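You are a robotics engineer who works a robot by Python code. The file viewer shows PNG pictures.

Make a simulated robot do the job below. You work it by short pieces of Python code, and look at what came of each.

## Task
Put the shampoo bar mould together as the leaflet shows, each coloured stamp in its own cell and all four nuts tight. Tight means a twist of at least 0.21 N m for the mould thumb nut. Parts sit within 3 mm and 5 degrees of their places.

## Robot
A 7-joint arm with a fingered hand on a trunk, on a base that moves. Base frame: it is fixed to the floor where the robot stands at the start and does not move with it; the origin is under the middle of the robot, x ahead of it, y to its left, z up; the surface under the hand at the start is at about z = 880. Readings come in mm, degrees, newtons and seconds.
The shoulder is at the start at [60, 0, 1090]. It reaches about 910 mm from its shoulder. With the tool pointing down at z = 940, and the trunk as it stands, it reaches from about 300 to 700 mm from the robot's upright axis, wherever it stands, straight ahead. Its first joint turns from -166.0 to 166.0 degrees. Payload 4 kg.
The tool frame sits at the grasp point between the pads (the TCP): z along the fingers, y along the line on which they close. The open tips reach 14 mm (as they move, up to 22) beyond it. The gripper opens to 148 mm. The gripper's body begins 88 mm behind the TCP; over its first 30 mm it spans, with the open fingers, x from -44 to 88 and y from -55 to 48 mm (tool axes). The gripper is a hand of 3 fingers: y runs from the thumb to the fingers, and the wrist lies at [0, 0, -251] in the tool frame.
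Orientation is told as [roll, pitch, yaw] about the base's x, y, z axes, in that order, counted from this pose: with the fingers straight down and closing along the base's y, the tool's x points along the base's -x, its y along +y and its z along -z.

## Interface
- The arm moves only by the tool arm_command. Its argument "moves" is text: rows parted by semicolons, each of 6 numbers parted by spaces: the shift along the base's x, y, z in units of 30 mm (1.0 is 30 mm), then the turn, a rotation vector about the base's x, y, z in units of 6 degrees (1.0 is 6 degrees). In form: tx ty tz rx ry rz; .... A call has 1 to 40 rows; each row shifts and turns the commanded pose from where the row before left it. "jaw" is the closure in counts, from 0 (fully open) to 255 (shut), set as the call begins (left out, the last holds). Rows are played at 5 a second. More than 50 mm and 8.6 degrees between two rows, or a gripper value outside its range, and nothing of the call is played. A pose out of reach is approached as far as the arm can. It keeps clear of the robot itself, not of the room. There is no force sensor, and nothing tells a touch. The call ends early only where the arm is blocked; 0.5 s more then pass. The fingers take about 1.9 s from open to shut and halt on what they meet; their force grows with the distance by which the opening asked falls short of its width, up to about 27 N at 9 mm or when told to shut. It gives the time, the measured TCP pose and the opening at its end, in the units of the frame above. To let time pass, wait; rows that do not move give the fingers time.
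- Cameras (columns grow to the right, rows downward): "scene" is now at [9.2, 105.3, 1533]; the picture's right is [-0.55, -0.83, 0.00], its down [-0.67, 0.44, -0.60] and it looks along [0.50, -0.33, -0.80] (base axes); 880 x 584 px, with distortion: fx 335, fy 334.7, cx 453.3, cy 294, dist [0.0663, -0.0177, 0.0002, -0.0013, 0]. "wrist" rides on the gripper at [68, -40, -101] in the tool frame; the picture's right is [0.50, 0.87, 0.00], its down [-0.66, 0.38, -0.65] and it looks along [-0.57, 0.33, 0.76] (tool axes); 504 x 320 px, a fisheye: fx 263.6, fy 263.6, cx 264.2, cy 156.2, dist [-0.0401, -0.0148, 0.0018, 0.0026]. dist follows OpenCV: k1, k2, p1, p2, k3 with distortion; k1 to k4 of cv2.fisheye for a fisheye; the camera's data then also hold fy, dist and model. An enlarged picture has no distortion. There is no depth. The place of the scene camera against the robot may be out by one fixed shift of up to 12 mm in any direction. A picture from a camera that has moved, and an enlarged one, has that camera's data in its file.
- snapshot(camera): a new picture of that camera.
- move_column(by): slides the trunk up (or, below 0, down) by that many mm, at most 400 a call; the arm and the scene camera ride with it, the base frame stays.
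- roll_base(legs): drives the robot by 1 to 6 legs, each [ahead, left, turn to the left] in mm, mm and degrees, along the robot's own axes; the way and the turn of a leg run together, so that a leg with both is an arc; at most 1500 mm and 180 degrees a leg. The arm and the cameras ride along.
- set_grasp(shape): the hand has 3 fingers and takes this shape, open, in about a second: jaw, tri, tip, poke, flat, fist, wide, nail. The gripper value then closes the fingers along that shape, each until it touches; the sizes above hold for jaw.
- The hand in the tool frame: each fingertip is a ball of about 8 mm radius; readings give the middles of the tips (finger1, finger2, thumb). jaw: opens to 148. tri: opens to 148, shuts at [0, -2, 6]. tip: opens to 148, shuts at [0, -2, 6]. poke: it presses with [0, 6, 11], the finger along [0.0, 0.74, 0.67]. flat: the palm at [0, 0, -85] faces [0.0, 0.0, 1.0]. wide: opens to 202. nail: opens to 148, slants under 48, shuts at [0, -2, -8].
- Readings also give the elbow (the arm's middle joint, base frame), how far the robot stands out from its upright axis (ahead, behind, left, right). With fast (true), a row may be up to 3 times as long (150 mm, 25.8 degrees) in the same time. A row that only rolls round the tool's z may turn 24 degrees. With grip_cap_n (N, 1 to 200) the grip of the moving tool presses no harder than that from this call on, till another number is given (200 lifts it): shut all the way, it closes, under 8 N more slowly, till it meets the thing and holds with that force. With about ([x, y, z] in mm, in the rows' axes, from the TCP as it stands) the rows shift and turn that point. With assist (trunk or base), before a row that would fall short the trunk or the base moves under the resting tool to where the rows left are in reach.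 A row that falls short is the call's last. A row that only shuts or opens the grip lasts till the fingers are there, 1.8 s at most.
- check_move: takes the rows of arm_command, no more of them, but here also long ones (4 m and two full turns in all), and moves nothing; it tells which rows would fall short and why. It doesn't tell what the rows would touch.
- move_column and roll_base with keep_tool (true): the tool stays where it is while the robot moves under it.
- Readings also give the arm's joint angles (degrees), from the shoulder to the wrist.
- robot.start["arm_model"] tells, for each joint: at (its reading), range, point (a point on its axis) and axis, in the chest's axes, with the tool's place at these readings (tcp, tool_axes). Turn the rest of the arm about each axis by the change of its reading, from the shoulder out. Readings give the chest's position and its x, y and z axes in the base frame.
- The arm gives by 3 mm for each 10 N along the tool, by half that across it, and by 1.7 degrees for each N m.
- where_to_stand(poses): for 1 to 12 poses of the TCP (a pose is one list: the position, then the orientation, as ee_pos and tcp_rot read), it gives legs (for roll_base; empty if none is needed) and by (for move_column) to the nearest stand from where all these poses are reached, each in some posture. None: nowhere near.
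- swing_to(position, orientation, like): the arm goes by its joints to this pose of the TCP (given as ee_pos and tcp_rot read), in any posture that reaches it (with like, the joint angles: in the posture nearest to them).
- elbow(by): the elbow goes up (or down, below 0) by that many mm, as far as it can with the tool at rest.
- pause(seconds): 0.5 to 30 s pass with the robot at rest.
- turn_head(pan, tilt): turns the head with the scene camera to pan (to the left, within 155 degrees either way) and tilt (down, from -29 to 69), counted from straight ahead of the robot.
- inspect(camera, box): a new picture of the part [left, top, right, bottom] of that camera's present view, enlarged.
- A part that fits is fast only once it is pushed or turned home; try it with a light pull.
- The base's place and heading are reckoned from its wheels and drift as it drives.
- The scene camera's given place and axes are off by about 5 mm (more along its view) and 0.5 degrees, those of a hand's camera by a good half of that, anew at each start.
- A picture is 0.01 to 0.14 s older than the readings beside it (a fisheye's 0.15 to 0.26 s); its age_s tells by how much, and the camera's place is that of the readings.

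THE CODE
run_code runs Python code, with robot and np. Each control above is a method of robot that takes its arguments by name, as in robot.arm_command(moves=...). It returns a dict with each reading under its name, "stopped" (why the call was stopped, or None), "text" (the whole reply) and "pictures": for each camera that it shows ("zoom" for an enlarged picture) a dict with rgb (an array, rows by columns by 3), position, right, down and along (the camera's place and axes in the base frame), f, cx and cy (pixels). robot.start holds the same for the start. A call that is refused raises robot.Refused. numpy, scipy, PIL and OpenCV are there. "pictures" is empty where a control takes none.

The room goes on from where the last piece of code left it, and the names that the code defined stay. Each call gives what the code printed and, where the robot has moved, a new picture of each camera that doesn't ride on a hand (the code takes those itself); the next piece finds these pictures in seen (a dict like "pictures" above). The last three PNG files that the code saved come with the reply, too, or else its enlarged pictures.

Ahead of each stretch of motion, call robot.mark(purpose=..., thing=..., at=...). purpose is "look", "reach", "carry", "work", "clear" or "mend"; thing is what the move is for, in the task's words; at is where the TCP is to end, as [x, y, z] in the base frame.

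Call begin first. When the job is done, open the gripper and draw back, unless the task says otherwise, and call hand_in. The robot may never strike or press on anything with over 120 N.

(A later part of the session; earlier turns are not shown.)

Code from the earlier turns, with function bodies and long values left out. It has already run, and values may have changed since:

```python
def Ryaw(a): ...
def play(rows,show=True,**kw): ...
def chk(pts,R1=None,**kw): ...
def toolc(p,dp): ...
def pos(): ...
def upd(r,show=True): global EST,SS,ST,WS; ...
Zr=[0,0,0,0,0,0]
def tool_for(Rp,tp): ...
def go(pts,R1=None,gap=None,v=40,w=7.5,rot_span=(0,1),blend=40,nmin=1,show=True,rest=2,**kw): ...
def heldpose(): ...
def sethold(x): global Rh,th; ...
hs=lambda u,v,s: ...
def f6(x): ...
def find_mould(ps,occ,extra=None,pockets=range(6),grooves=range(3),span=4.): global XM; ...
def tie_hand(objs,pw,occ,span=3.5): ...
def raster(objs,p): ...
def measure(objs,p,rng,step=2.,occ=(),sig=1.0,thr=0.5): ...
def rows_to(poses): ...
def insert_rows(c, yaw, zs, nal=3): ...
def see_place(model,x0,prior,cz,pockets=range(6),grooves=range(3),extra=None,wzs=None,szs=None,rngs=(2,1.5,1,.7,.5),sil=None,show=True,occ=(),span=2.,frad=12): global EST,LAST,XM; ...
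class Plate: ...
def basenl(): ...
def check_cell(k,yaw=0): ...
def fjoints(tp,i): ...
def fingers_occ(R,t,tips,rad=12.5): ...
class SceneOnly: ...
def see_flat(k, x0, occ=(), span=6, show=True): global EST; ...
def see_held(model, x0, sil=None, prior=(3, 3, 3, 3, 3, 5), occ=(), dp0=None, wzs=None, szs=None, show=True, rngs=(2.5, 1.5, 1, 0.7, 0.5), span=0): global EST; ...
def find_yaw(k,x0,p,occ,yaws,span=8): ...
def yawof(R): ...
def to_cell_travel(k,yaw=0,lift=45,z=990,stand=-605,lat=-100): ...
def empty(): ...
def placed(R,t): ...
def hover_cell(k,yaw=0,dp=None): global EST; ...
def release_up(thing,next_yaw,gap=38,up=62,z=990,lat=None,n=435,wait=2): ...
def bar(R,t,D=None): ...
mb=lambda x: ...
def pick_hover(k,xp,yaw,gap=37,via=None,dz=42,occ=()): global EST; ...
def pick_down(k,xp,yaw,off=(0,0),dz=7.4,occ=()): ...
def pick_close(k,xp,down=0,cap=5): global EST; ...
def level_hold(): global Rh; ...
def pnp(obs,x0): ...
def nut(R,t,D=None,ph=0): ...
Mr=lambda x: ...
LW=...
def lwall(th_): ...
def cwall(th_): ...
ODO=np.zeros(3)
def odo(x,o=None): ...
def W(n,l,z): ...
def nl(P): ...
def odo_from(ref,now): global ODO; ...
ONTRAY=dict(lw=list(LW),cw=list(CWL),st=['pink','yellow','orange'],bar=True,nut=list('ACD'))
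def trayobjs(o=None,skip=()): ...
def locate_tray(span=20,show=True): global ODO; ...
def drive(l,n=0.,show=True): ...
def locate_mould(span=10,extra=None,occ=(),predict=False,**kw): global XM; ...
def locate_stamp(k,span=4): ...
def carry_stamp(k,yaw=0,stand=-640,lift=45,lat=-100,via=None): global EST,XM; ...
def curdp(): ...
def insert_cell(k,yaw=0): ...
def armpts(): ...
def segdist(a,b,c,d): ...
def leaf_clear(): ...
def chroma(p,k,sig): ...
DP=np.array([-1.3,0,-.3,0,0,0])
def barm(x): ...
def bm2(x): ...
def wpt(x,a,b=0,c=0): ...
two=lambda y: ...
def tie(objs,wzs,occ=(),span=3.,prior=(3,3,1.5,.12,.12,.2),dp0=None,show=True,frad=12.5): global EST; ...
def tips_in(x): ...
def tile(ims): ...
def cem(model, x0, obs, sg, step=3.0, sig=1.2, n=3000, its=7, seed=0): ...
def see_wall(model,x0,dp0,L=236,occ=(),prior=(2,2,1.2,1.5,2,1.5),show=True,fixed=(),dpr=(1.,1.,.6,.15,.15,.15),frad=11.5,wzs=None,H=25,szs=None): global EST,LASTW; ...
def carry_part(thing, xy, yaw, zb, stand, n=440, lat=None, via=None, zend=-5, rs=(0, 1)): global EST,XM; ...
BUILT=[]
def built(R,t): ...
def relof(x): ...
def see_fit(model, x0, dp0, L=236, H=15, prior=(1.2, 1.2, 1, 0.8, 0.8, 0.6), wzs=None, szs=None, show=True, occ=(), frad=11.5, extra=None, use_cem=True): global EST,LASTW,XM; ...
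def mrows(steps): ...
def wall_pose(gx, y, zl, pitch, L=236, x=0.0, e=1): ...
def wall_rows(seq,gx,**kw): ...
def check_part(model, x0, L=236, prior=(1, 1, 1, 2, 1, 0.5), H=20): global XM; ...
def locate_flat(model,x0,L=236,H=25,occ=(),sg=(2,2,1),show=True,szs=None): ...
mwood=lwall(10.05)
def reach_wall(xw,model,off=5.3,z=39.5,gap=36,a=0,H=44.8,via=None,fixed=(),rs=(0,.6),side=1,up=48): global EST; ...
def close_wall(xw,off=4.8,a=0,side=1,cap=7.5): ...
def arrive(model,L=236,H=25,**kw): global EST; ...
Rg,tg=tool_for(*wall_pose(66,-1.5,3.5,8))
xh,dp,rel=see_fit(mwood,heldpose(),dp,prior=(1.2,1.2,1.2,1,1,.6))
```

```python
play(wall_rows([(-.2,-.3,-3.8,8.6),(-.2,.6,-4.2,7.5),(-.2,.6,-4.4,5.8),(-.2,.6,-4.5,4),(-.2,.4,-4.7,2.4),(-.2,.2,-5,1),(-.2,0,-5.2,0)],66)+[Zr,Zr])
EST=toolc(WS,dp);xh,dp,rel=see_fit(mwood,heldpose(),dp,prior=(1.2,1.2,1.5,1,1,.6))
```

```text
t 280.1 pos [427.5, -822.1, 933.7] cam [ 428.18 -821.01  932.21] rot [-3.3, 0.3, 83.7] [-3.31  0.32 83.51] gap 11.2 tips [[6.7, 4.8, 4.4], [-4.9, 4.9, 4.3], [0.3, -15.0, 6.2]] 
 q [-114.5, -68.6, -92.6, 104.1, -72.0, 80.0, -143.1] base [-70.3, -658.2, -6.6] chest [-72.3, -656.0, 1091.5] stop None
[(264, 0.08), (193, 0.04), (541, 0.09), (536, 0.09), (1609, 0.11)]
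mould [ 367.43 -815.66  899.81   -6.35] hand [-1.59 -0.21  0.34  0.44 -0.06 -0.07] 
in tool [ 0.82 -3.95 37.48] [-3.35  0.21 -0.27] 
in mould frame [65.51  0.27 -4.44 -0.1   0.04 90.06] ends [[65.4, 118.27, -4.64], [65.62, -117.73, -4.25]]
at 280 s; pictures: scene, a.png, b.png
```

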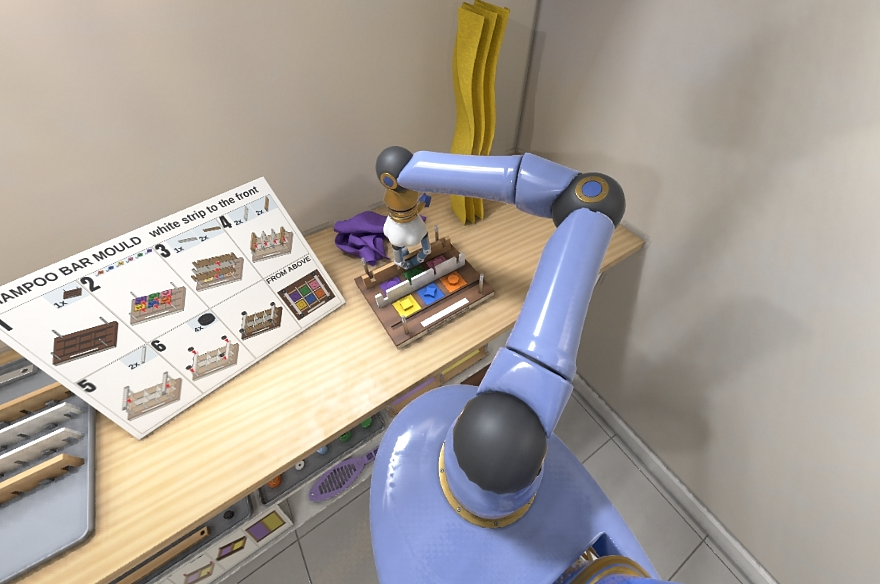

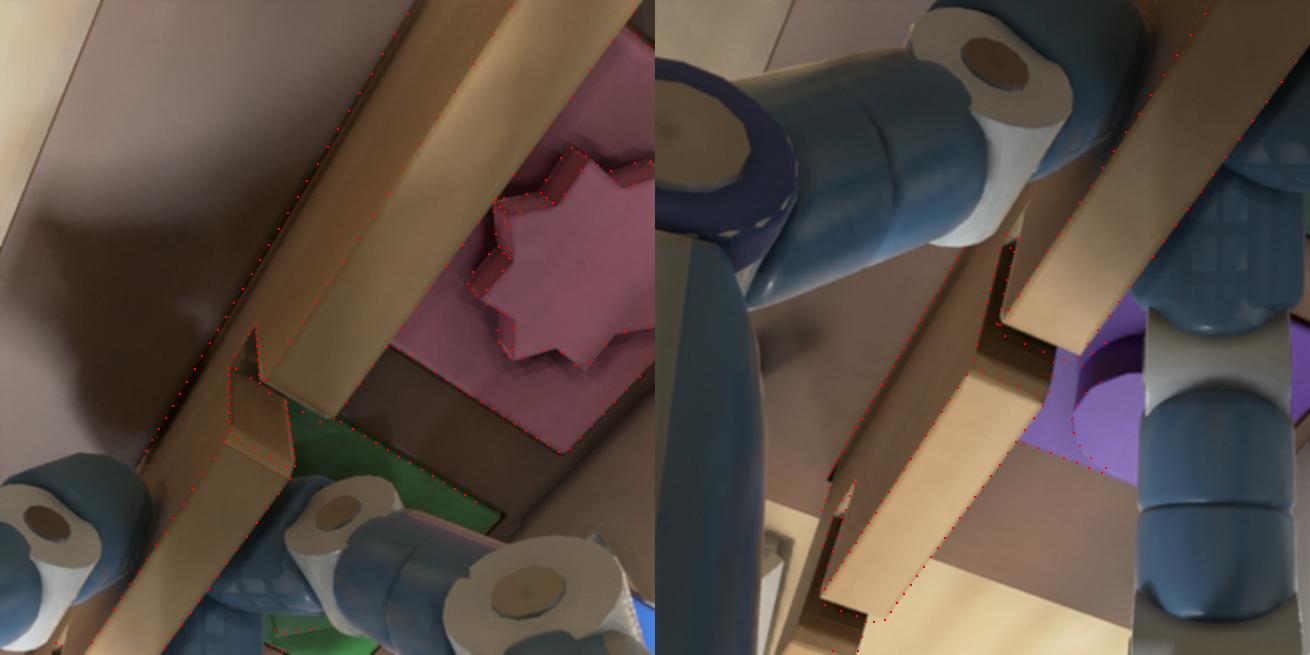

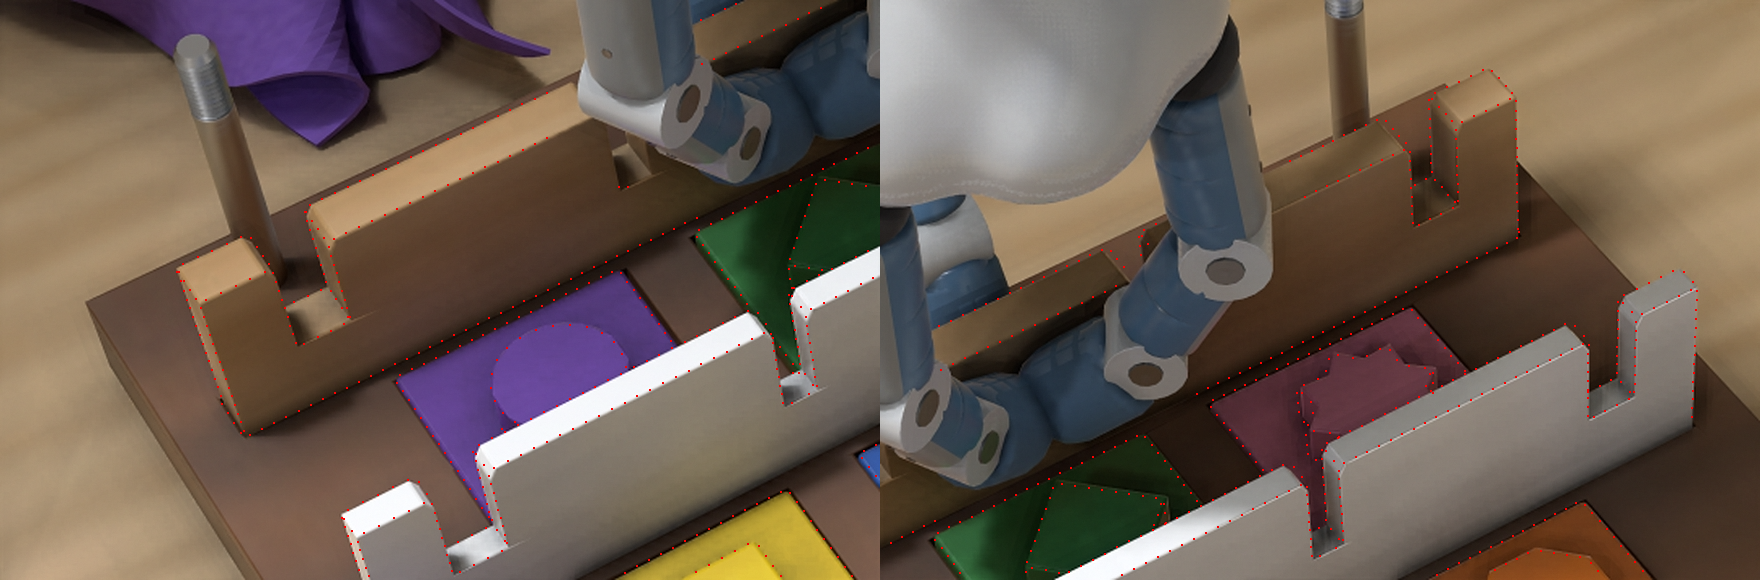

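```python
release_up('wooden long wall',LW['left'][5]+ODO[2],gap=36,up=55,z=1000,lat=-70,wait=3)
FREEG=[2]
r_=check_part(mwood,[65.5,0,-4.5,0,0,90]);BUILT.append((mwood,r_))
```

```text
t 287.3 pos [348.3, -775.4, 1000.6] cam [ 348.26 -775.89 1000.07] rot [-0.2, 0.3, -13.7] [ -0.31   0.27 -13.81] gap 37.3 tips [[21.9, 13.1, 6.4], [-21.9, 12.7, 6.5], [0.1, -25.9, 5.5]] 
 q [-104.9, -43.5, -91.4, 116.1, -46.9, 70.9, -50.1] base [-70.4, -658.2, -6.6] chest [-72.2, -656.6, 1094.0] stop None
[(340, 0.11), (283, 0.1), (1245, 0.11)]
rel [65.55  0.27 -4.38 -0.07 -0.33 90.  ] sd [0.36 0.16 0.37 0.12 0.25 0.11] mould [ 367.52 -815.69  899.72   -6.36]
at 287 s; pictures: scene, b.png
```

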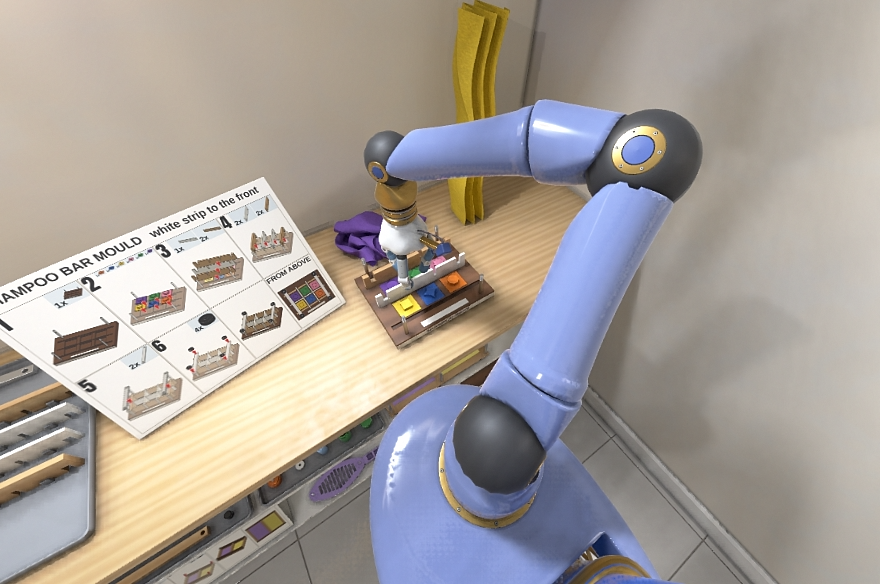

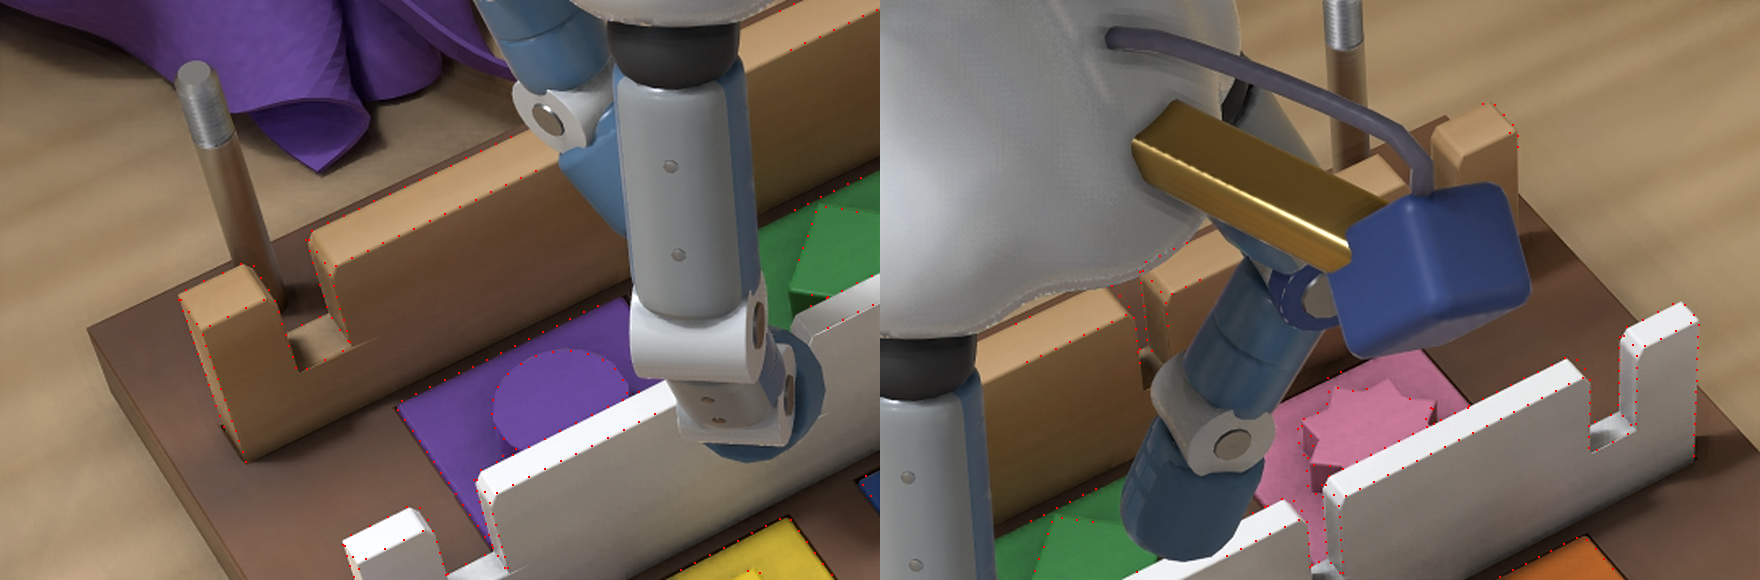

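```python
robot.mark(purpose='reach',thing='wooden long wall',at=list(map(float,odo(LW['left'])[:3]+[0,0,40])))
drive(285);locate_tray()
xw=locate_flat(mwood,odo(LW['left']));print(nl(xw[:3]))
```

```text
t 293.2 pos [447.8, 136.8, 1001.6] cam [ 448.94  138.05 1000.93] rot [-0.4, 0.3, -13.8] [ -0.3    0.31 -13.66] gap 37.3 tips [[21.9, 13.1, 6.4], [-21.9, 12.7, 6.5], [0.1, -25.9, 5.5]] 
 q [-105.0, -43.6, -91.4, 116.1, -46.9, 70.9, -50.2] base [28.0, 258.0, -6.5] chest [26.7, 255.5, 1093.5] stop None
drift [-7.89 -7.34  1.91] robot at [  5.13 265.06] heading -0.1121218091712548
[(343, 0.09), (357, 0.07)]
fit [499.09 215.54 -13.64] sd [0.09 0.03 0.01]
shift [-1.23  0.16 -0.03]
[479.03 277.91 882.36]
at 293 s; pictures: scene, c.png, b.png
```

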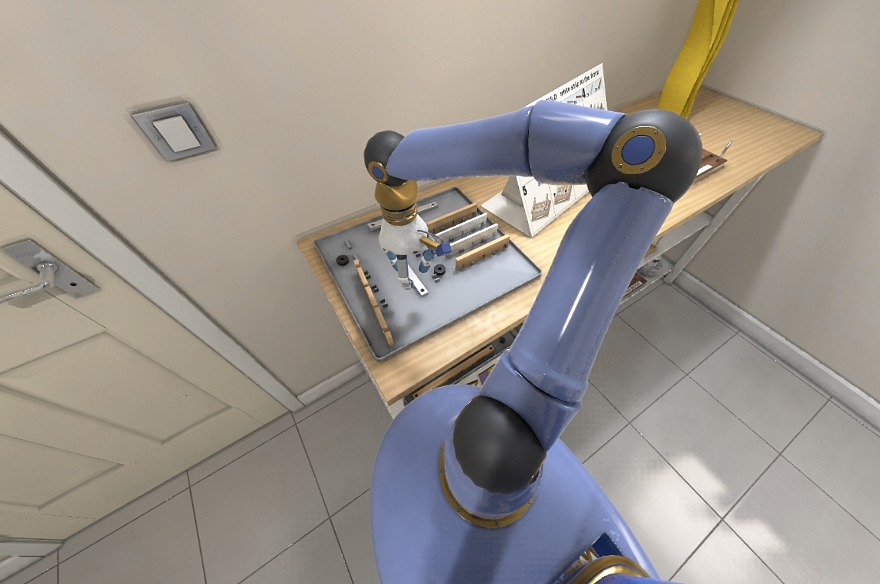

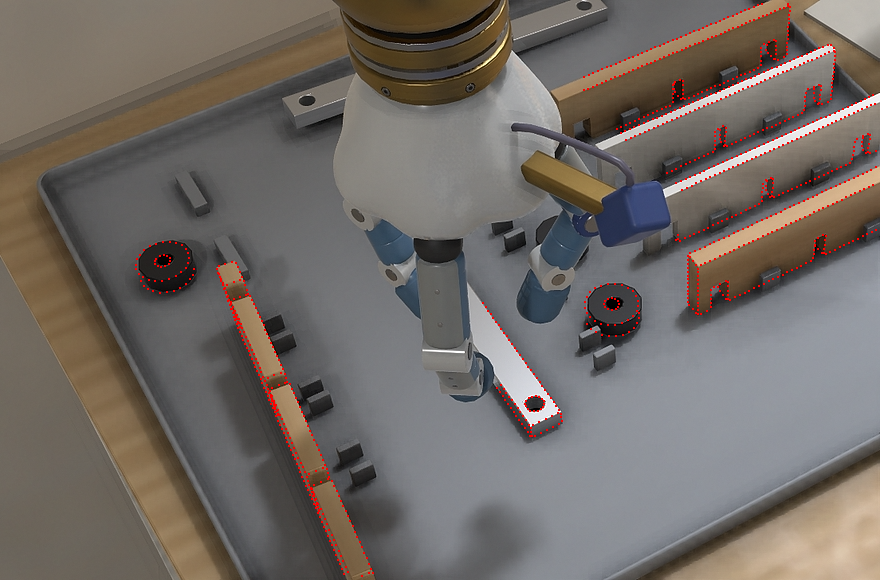

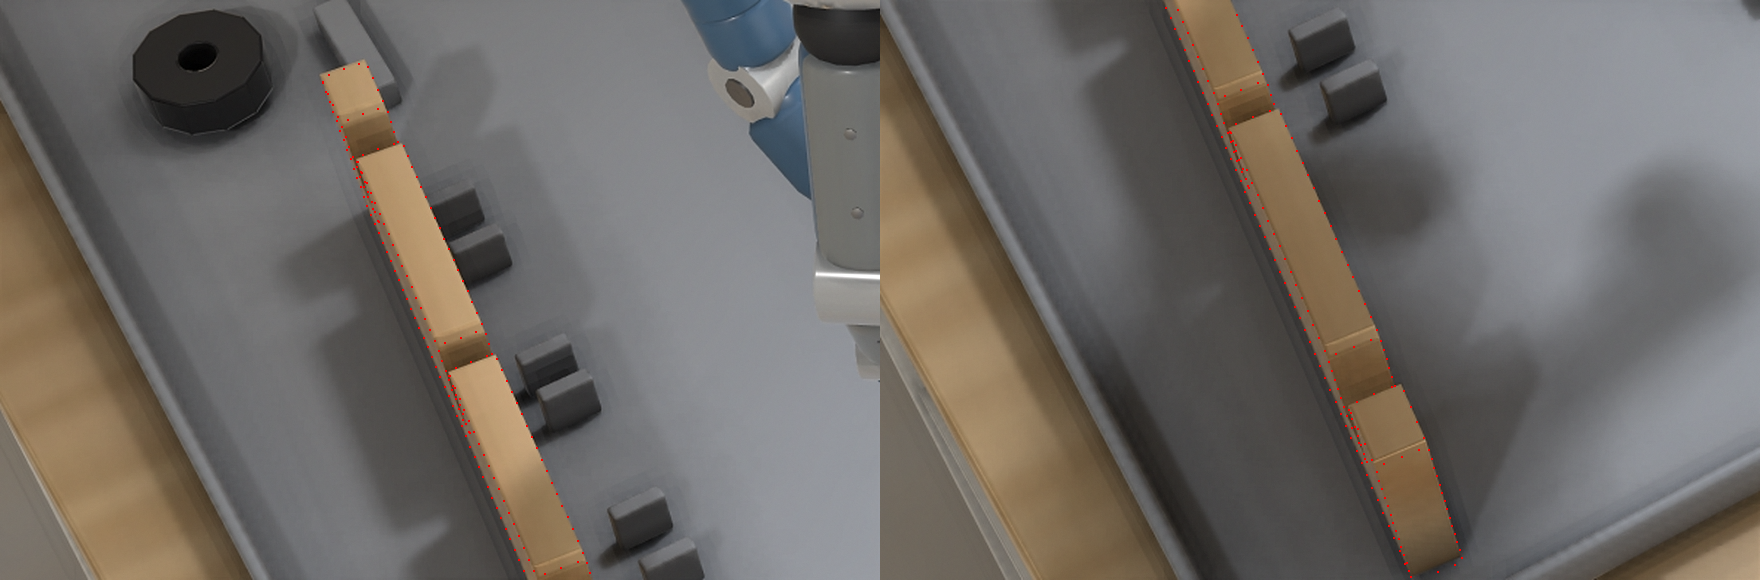

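```python
def longprof(L,H,sd,xo,xi,wo,wi,c=1.5):
    P=[[-L/2,0],[L/2,0],[L/2,H]]
    for m_,w in ((xo,wo),(xi,wi),(-xi,wi),(-xo,wo)): P+=[[m_+w/2+c,H],[m_+w/2,H-c],[m_+w/2,H-sd],[m_-w/2,H-sd],[m_-w/2,H-c],[m_-w/2-c,H]]
    return P+[[-L/2,H]]
xw=locate_flat(mwood,odo(LW['left']))
print(chk([wpt(xw,0,5,88),wpt(xw,0,5,39.5)],Ryaw(xw[5])))
dp=reach_wall(xw,mwood)
```

```text
[(351, 0.08), (374, 0.06)]
fit [500.21 215.25 -13.62] sd [0.06 0.02 0.01]
shift [-0.1  -0.13 -0.02]
every row is in reach
fingertips at the last pose, as now bent (base frame): [[482.0, 237.0, 916.0], [525.0, 227.0, 916.0], [494.0, 194.0, 916.0]]
t 295.7 pos [501.8, 218.7, 923.1] cam [502.75 219.31 921.72] rot [-0.1, -0.1, -13.7] [ -0.17  -0.12 -13.71] gap 37.3 tips [[21.9, 13.1, 6.4], [-21.9, 12.7, 6.5], [0.1, -25.9, 5.5]] 
 q [-129.6, -49.3, -107.2, 113.1, -54.9, 62.5, -35.3] base [28.1, 257.9, -6.5] chest [26.7, 255.7, 1093.5] stop None
[(212, 0.06), (284, 0.07)]
hand [-0.93  0.43  0.89 -0.13  0.01 -0.05] sd [0.12 0.04 0.18]
tool in wall [ 0.5   4.75 40.25] [[-21.4, 17.9, 33.7], [22.4, 17.4, 33.7], [0.3, -21.2, 34.9]] -0.14019763525676865
at 296 s; pictures: scene, b.png, a.png
```

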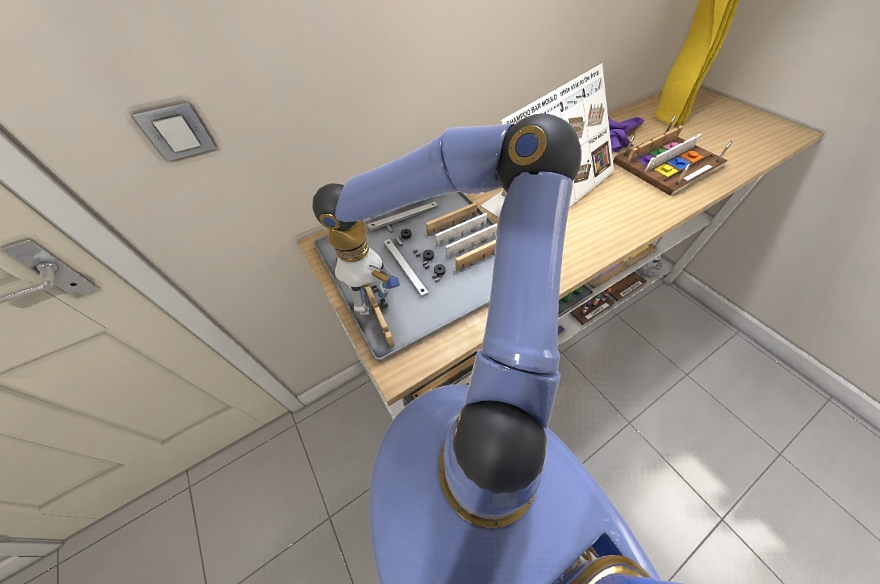

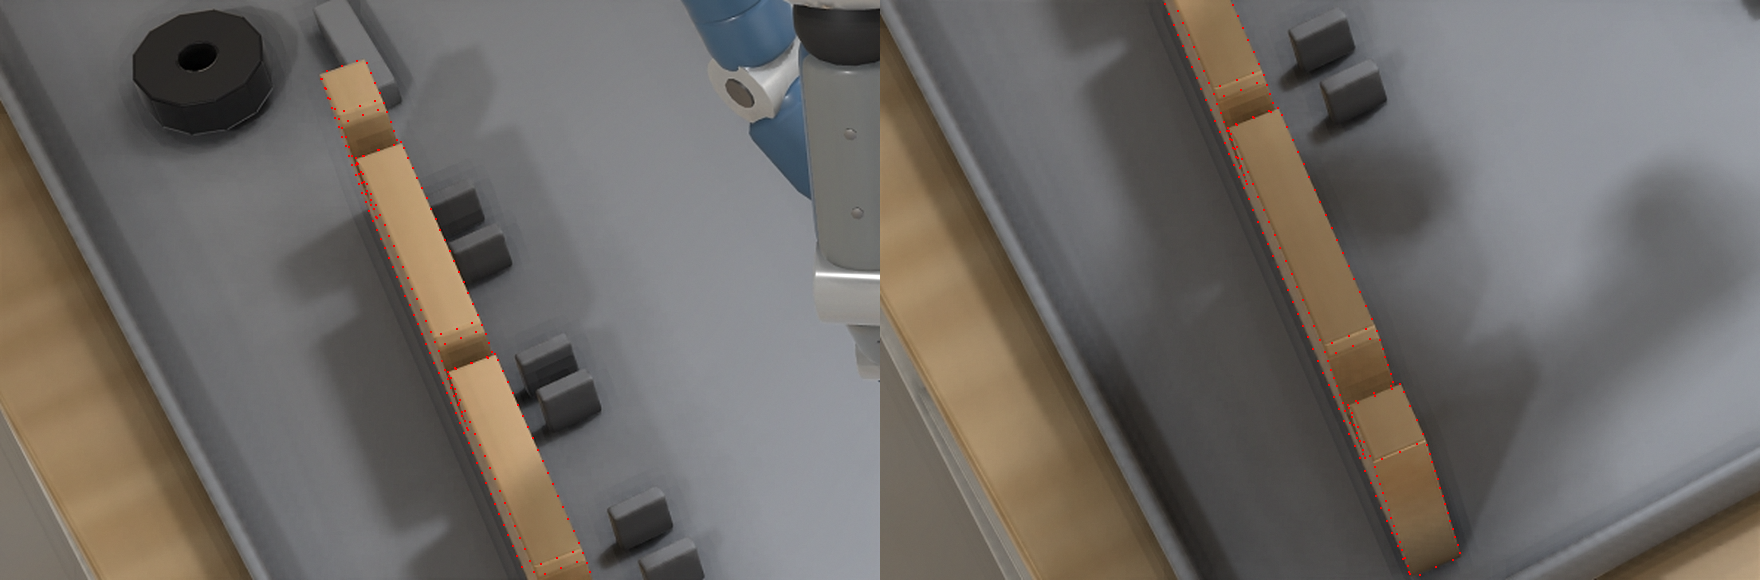

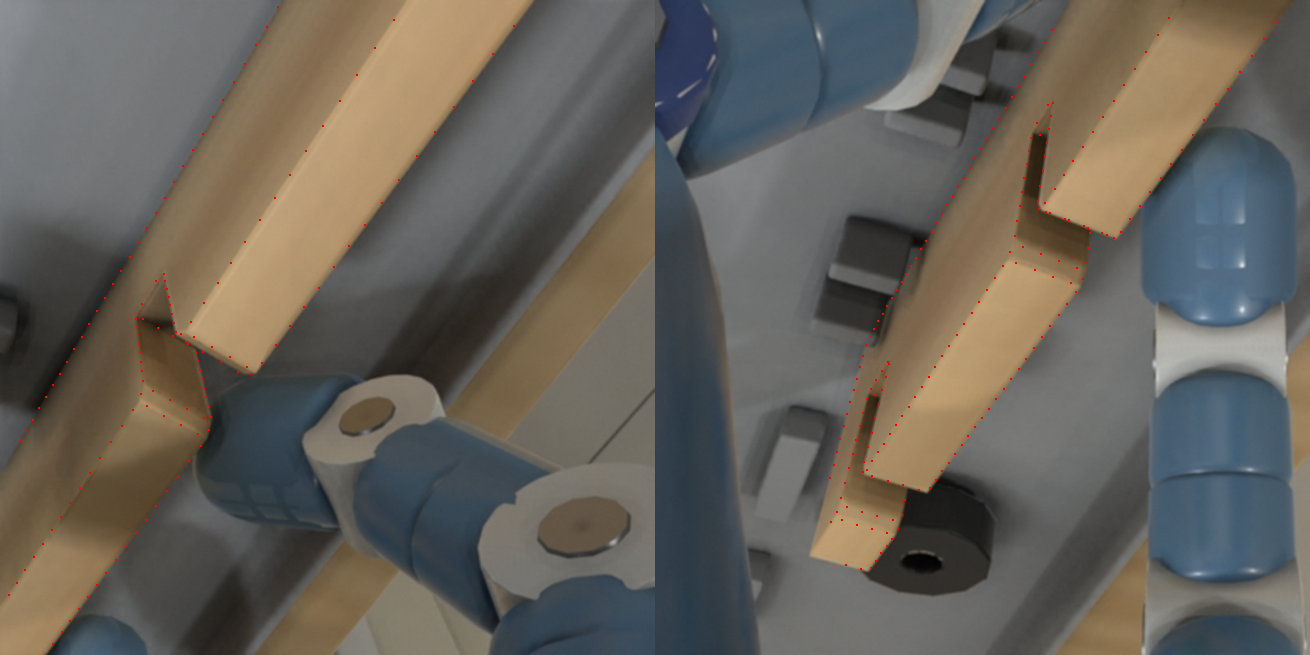

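```python
close_wall(xw,off=5.1);EST=toolc(WS,dp);sethold(xw);print(tips_in(xw))
ONTRAY['lw'].remove('left')
robot.mark(purpose='carry',thing='wooden long wall',at=list(map(float,pos()+[0,0,50])))
play([Zr]+[[0,0,d,0,0,0] for d in (2,6,11,14,11,6)]+[Zr,Zr],jaw=255,grip_cap_n=12)
EST=toolc(WS,DP);xh,dp=see_wall(mwood,heldpose(),DP,prior=(2.5,2.5,1.2,3,2.5,1.5))
```

```text
t 297.8 pos [502.3, 219.3, 922.3] cam [501.62 219.71 922.42] rot [-0.1, -0.1, -13.7] [ -0.12  -0.17 -13.62] gap 13.4 tips [[8.3, 4.9, 3.5], [-3.5, 5.1, 5.3], [-0.2, -17.2, 5.8]] 
 q [-129.7, -49.3, -107.2, 113.3, -55.0, 62.4, -35.1] base [28.0, 257.9, -6.5] chest [26.8, 255.7, 1093.4] stop None
[[-9.0, 9.8, 37.4], [2.8, 9.9, 35.6], [-0.5, -12.4, 35.2]]
t 299.7 pos [500.8, 221.0, 973.3] cam [500.67 220.74 972.65] rot [-0.1, -0.1, -13.7] [ -0.17  -0.14 -13.69] gap 13.3 tips [[7.3, 4.6, 3.2], [-3.7, 4.6, 4.9], [-0.4, -16.2, 5.2]] 
 q [-126.5, -45.7, -101.1, 110.7, -49.4, 67.9, -38.4] base [28.0, 257.9, -6.5] chest [26.8, 255.7, 1093.4] stop None
[(224, 0.04), (274, 0.04), (115, 0.03), (301, 0.03)]
part [499.64 216.66 933.49   3.43  -0.17 -13.01] 
hand [ 0.45  0.09 -0.34 -0.05 -0.02  0.04] in tool [ 0.57 -4.26 38.84] [-3.59  0.79 -0.64] 
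tips in part [[-7.1, 11.2, 34.9], [3.9, 10.9, 33.4], [0.4, -9.8, 34.3]]
at 300 s; pictures: scene, a.png, b.png
```

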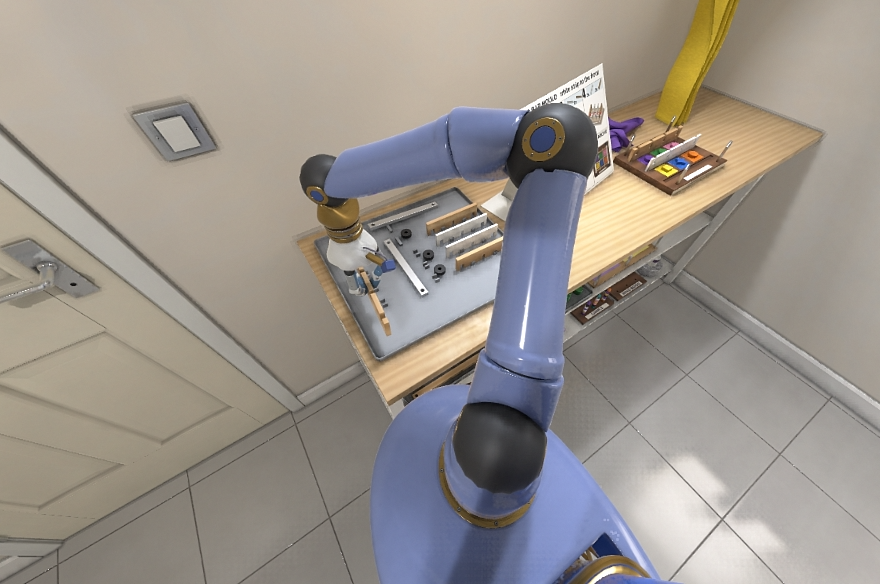

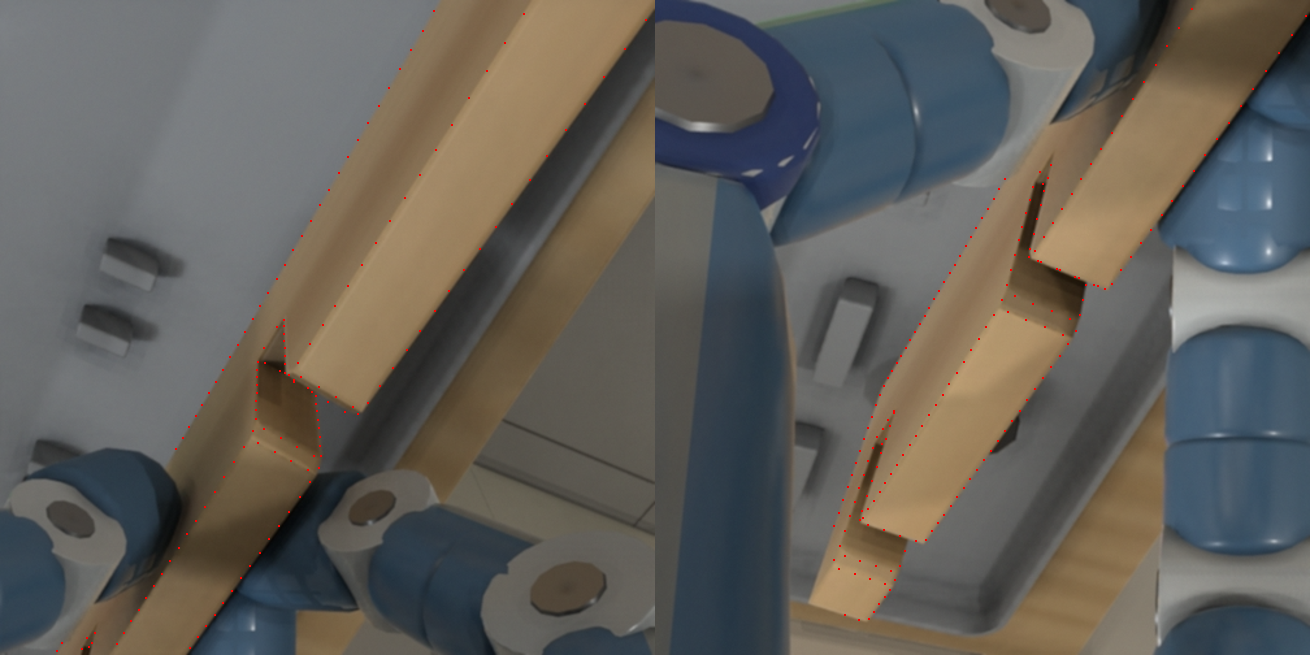

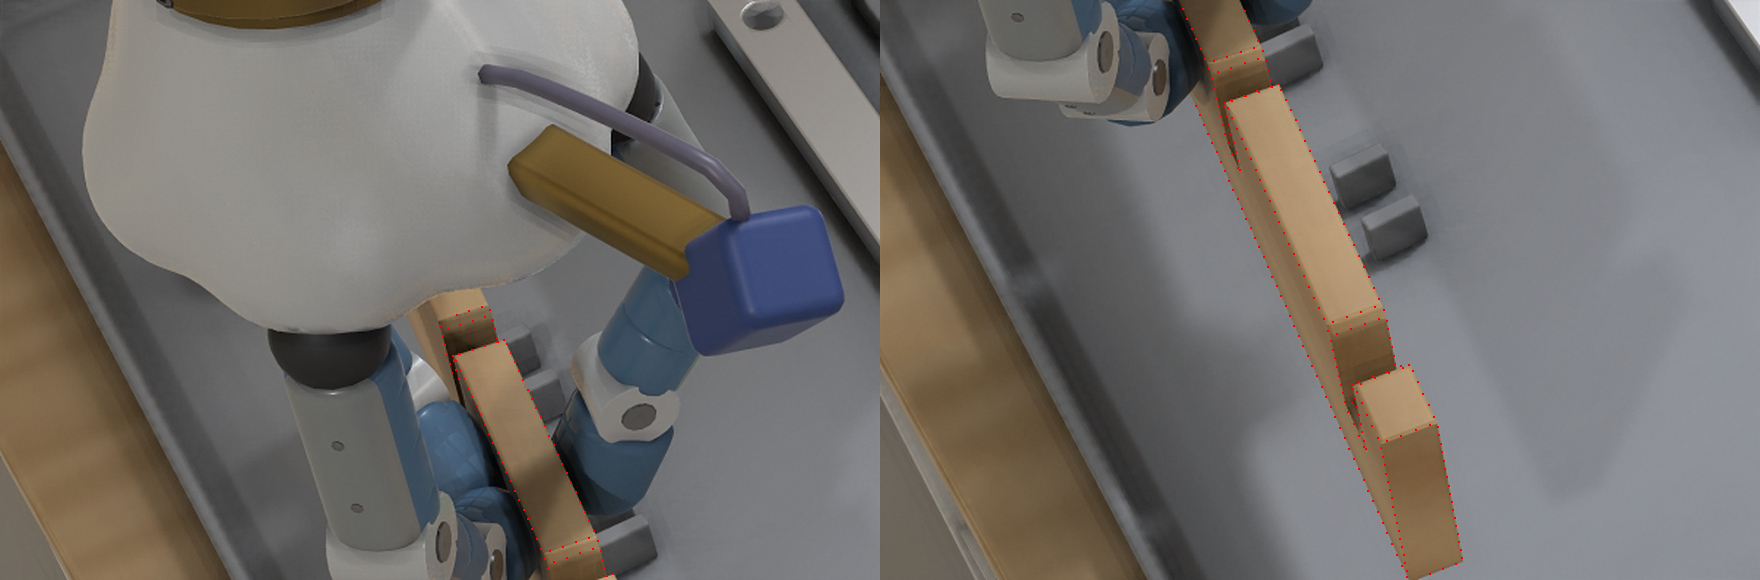

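```python
carry_part('wooden long wall',(-66,0),90,980,-665,n=412)
xh,dp=arrive(mwood)
```

```text
12.9 [[7.3, 4.6, 3.2], [-3.7, 4.6, 4.9], [-0.4, -16.2, 5.2]] [-95.2, -63.4, -72.7, 122.1, -60.6, 86.4, -138.2]
t 309.3 pos [306.2, -799.6, 1019.6] cam [ 306.27 -797.39 1019.13] rot [-3.4, -0.4, 83.4] [-3.44 -0.43 83.27] gap 12.8 tips [[7.3, 4.6, 3.2], [-3.7, 4.6, 4.9], [-0.4, -16.2, 5.2]] 
 q [-95.3, -63.4, -72.8, 122.1, -60.6, 86.4, -138.1] base [-79.1, -653.5, -6.5] chest [-81.7, -656.2, 1094.3] stop None
mould [ 367.7  -825.36  899.44   -6.1 ] drift [ -7.2  -15.08   2.06] robot at [  -4.35 -645.42]
[(222, 0.05), (264, 0.06), (335, 0.04), (276, 0.04)]
part [ 311.16 -799.22  979.95   -0.26    0.57   83.62] 
hand [-1.4  -0.75 -0.73  0.17  0.21 -0.04] in tool [ 0.72 -4.2  38.75] [-3.76  0.89 -0.41] 
tips in part [[-7.1, 11.2, 34.8], [4.0, 11.0, 33.3], [0.5, -9.8, 34.3]]
at 309 s; pictures: scene, c.png, a.png, b.png
```

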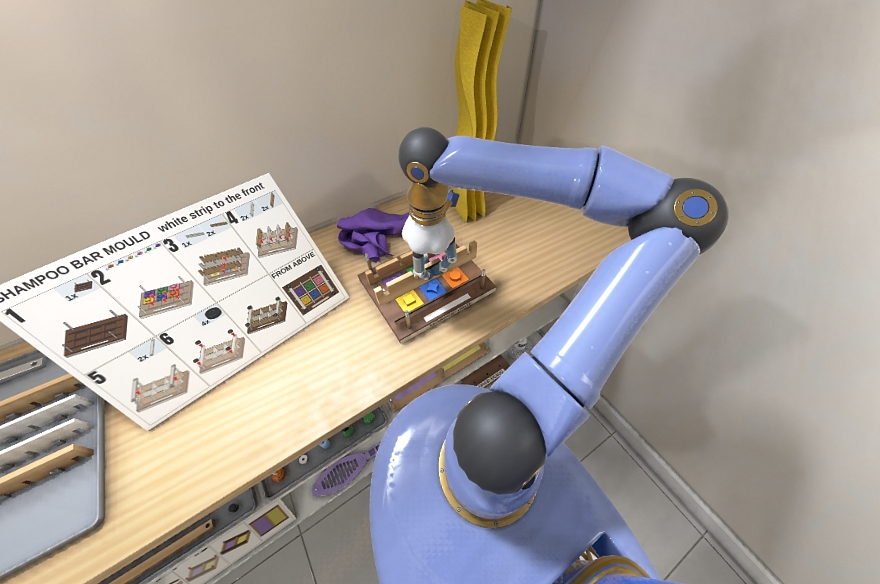

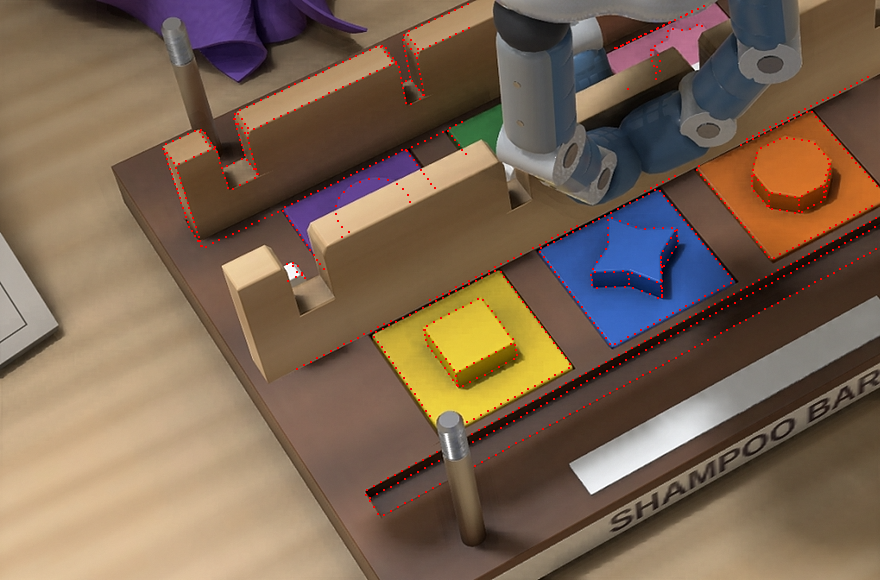

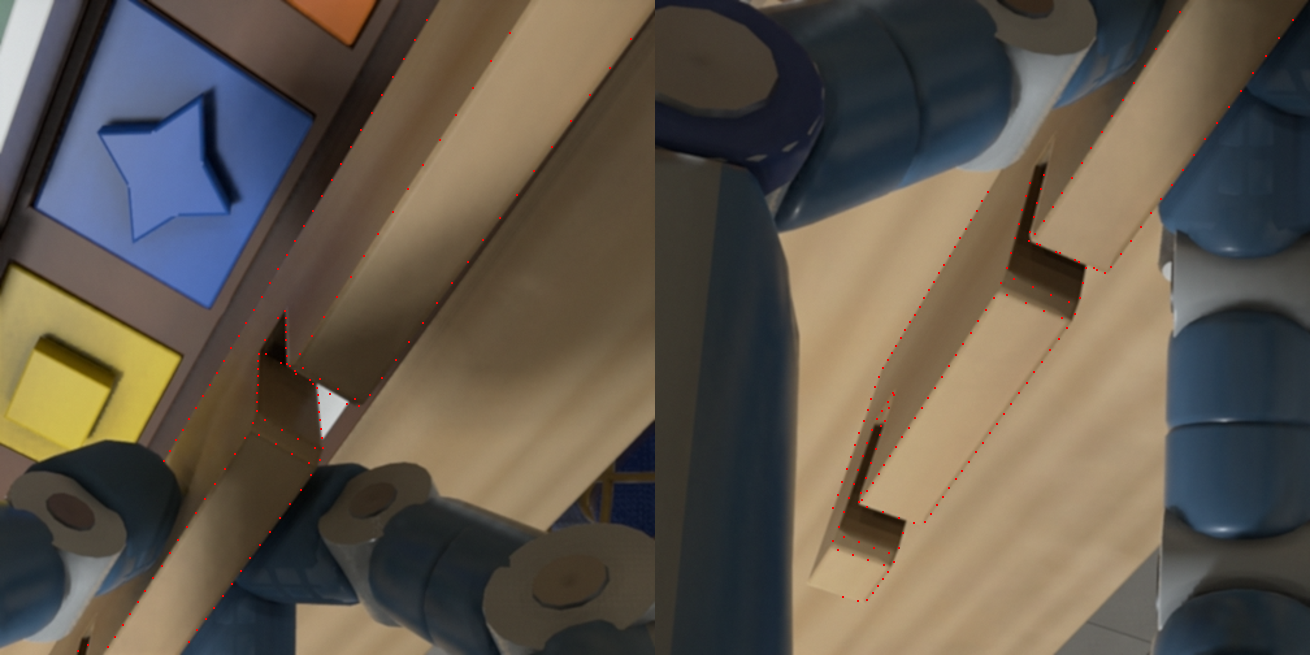

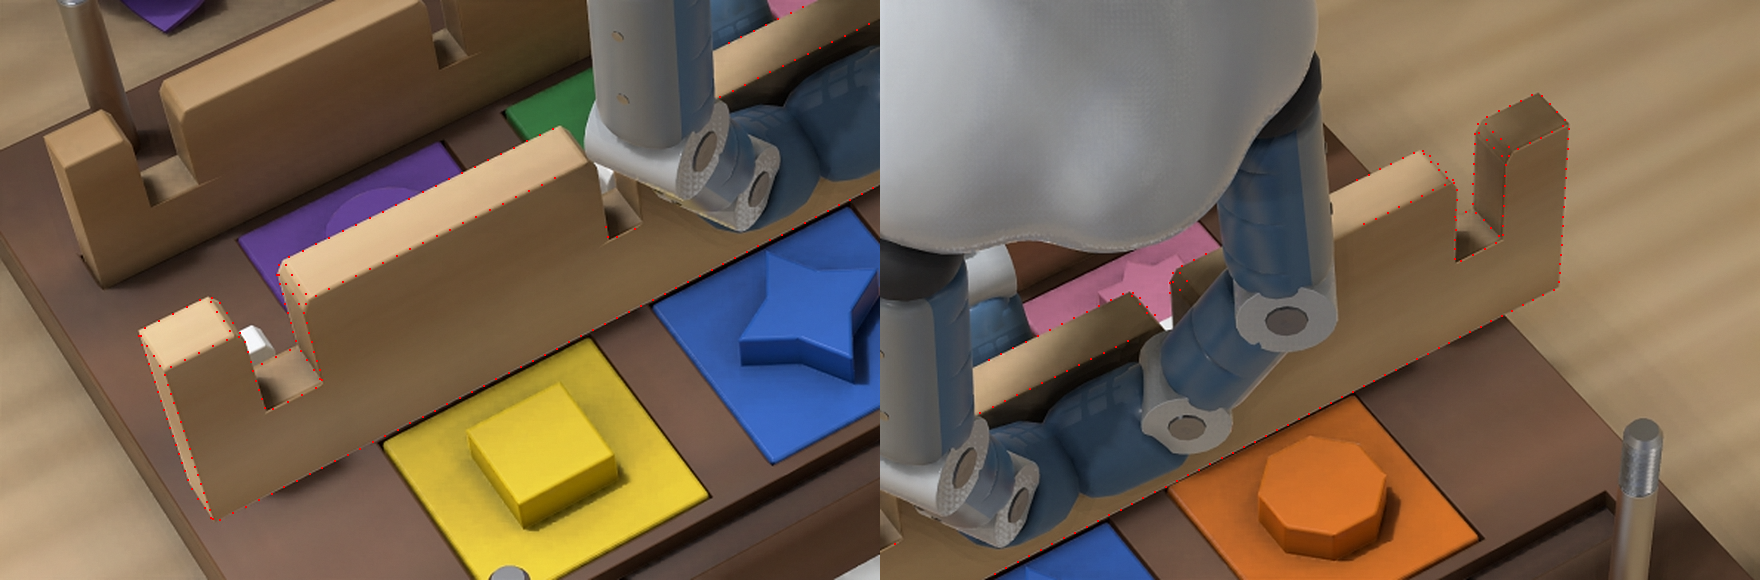

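```python
Rg,tg=tool_for(*wall_pose(-66,-1.8,3.5,9))
go([tg+[0,0,40],tg],Rg,v=22,w=3,rot_span=(0,.7),blend=22)
EST=toolc(WS,dp);xh,dp,rel=see_fit(mwood,heldpose(),dp)
```

```text
t 311.2 pos [297.7, -817.6, 943.8] cam [ 296.64 -816.66  945.28] rot [-3.8, 1.5, 83.8] [-3.81  1.39 83.76] gap 12.8 tips [[7.3, 4.6, 3.2], [-3.7, 4.6, 4.9], [-0.4, -16.2, 5.2]] 
 q [-93.7, -67.4, -82.2, 128.9, -71.2, 79.9, -137.0] base [-79.1, -653.3, -6.5] chest [-80.6, -655.7, 1092.7] stop None
[(276, 0.07), (238, 0.03), (448, 0.06), (217, 0.06), (1066, 0.09)]
mould [ 367.94 -825.51  899.35   -6.05] hand [-1.04  0.53 -1.11  0.21  0.03 -0.08] 
in tool [ 0.99 -4.17 38.7 ] [-3.87  1.12 -0.36] 
in mould frame [-66.24  -0.11   6.5   -2.32   0.13  90.05] ends [[-66.36, 117.8, 1.73], [-66.13, -118.01, 11.27]]
at 311 s; pictures: scene, a.png, b.png
```

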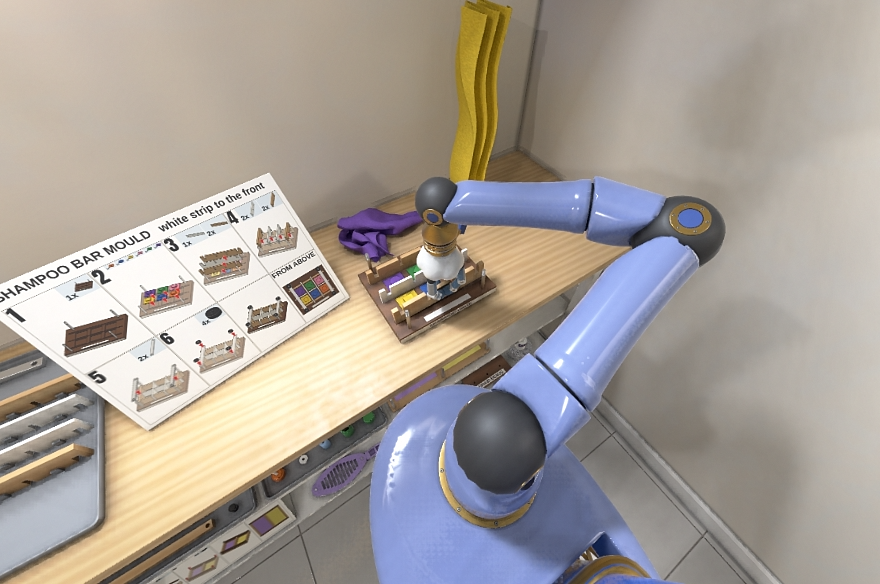

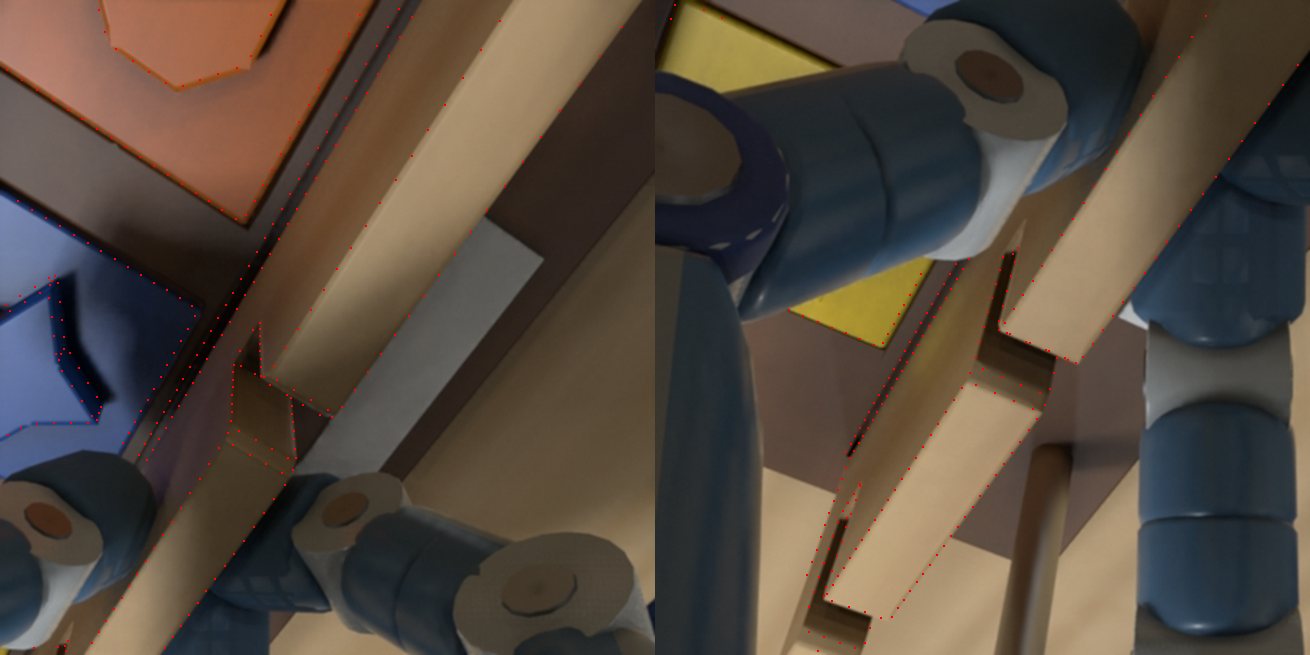

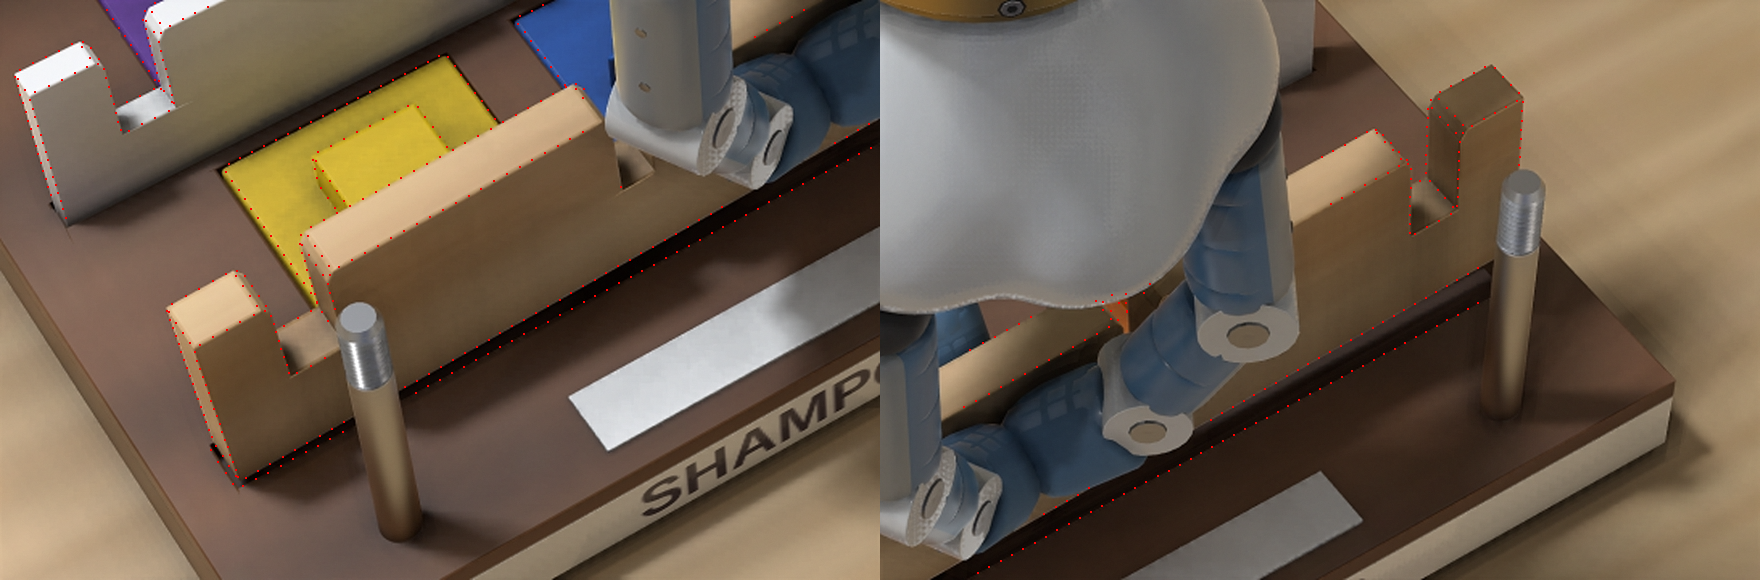

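```python
play(wall_rows([(0,-1.0,1.3,9.5),(0,-1.0,.3,9.5),(0,-1.0,-1,9.5),(0,-1.0,-2.2,9.5)],-66)+[Zr,Zr])
EST=toolc(WS,dp);xh,dp,rel=see_fit(mwood,heldpose(),dp,prior=(1.2,1.2,1.2,1,1,.6))
```

```text
t 312.5 pos [296.1, -819.1, 941.9] cam [ 296.31 -818.97  942.38] rot [-3.9, 1.4, 83.8] [-3.8   1.39 83.78] gap 12.3 tips [[7.3, 4.6, 3.2], [-3.7, 3.4, 5.1], [-0.4, -16.2, 5.2]] 
 q [-93.5, -67.7, -82.8, 128.9, -71.8, 79.6, -137.2] base [-79.1, -653.3, -6.5] chest [-80.5, -655.7, 1092.7] stop None
[(279, 0.08), (206, 0.05), (419, 0.08), (214, 0.08), (1047, 0.1)]
mould [ 367.74 -825.52  899.58   -6.03] hand [-0.67  0.78 -2.35  0.25 -0.13 -0.14] 
in tool [ 1.38 -4.36 38.67] [-3.71  1.65 -0.28] 
in mould frame [-65.51  -2.46   2.2   -2.79  -0.18  89.89] ends [[-65.27, 115.4, -3.54], [-65.74, -120.32, 7.93]]
at 313 s; pictures: scene, a.png, b.png
```

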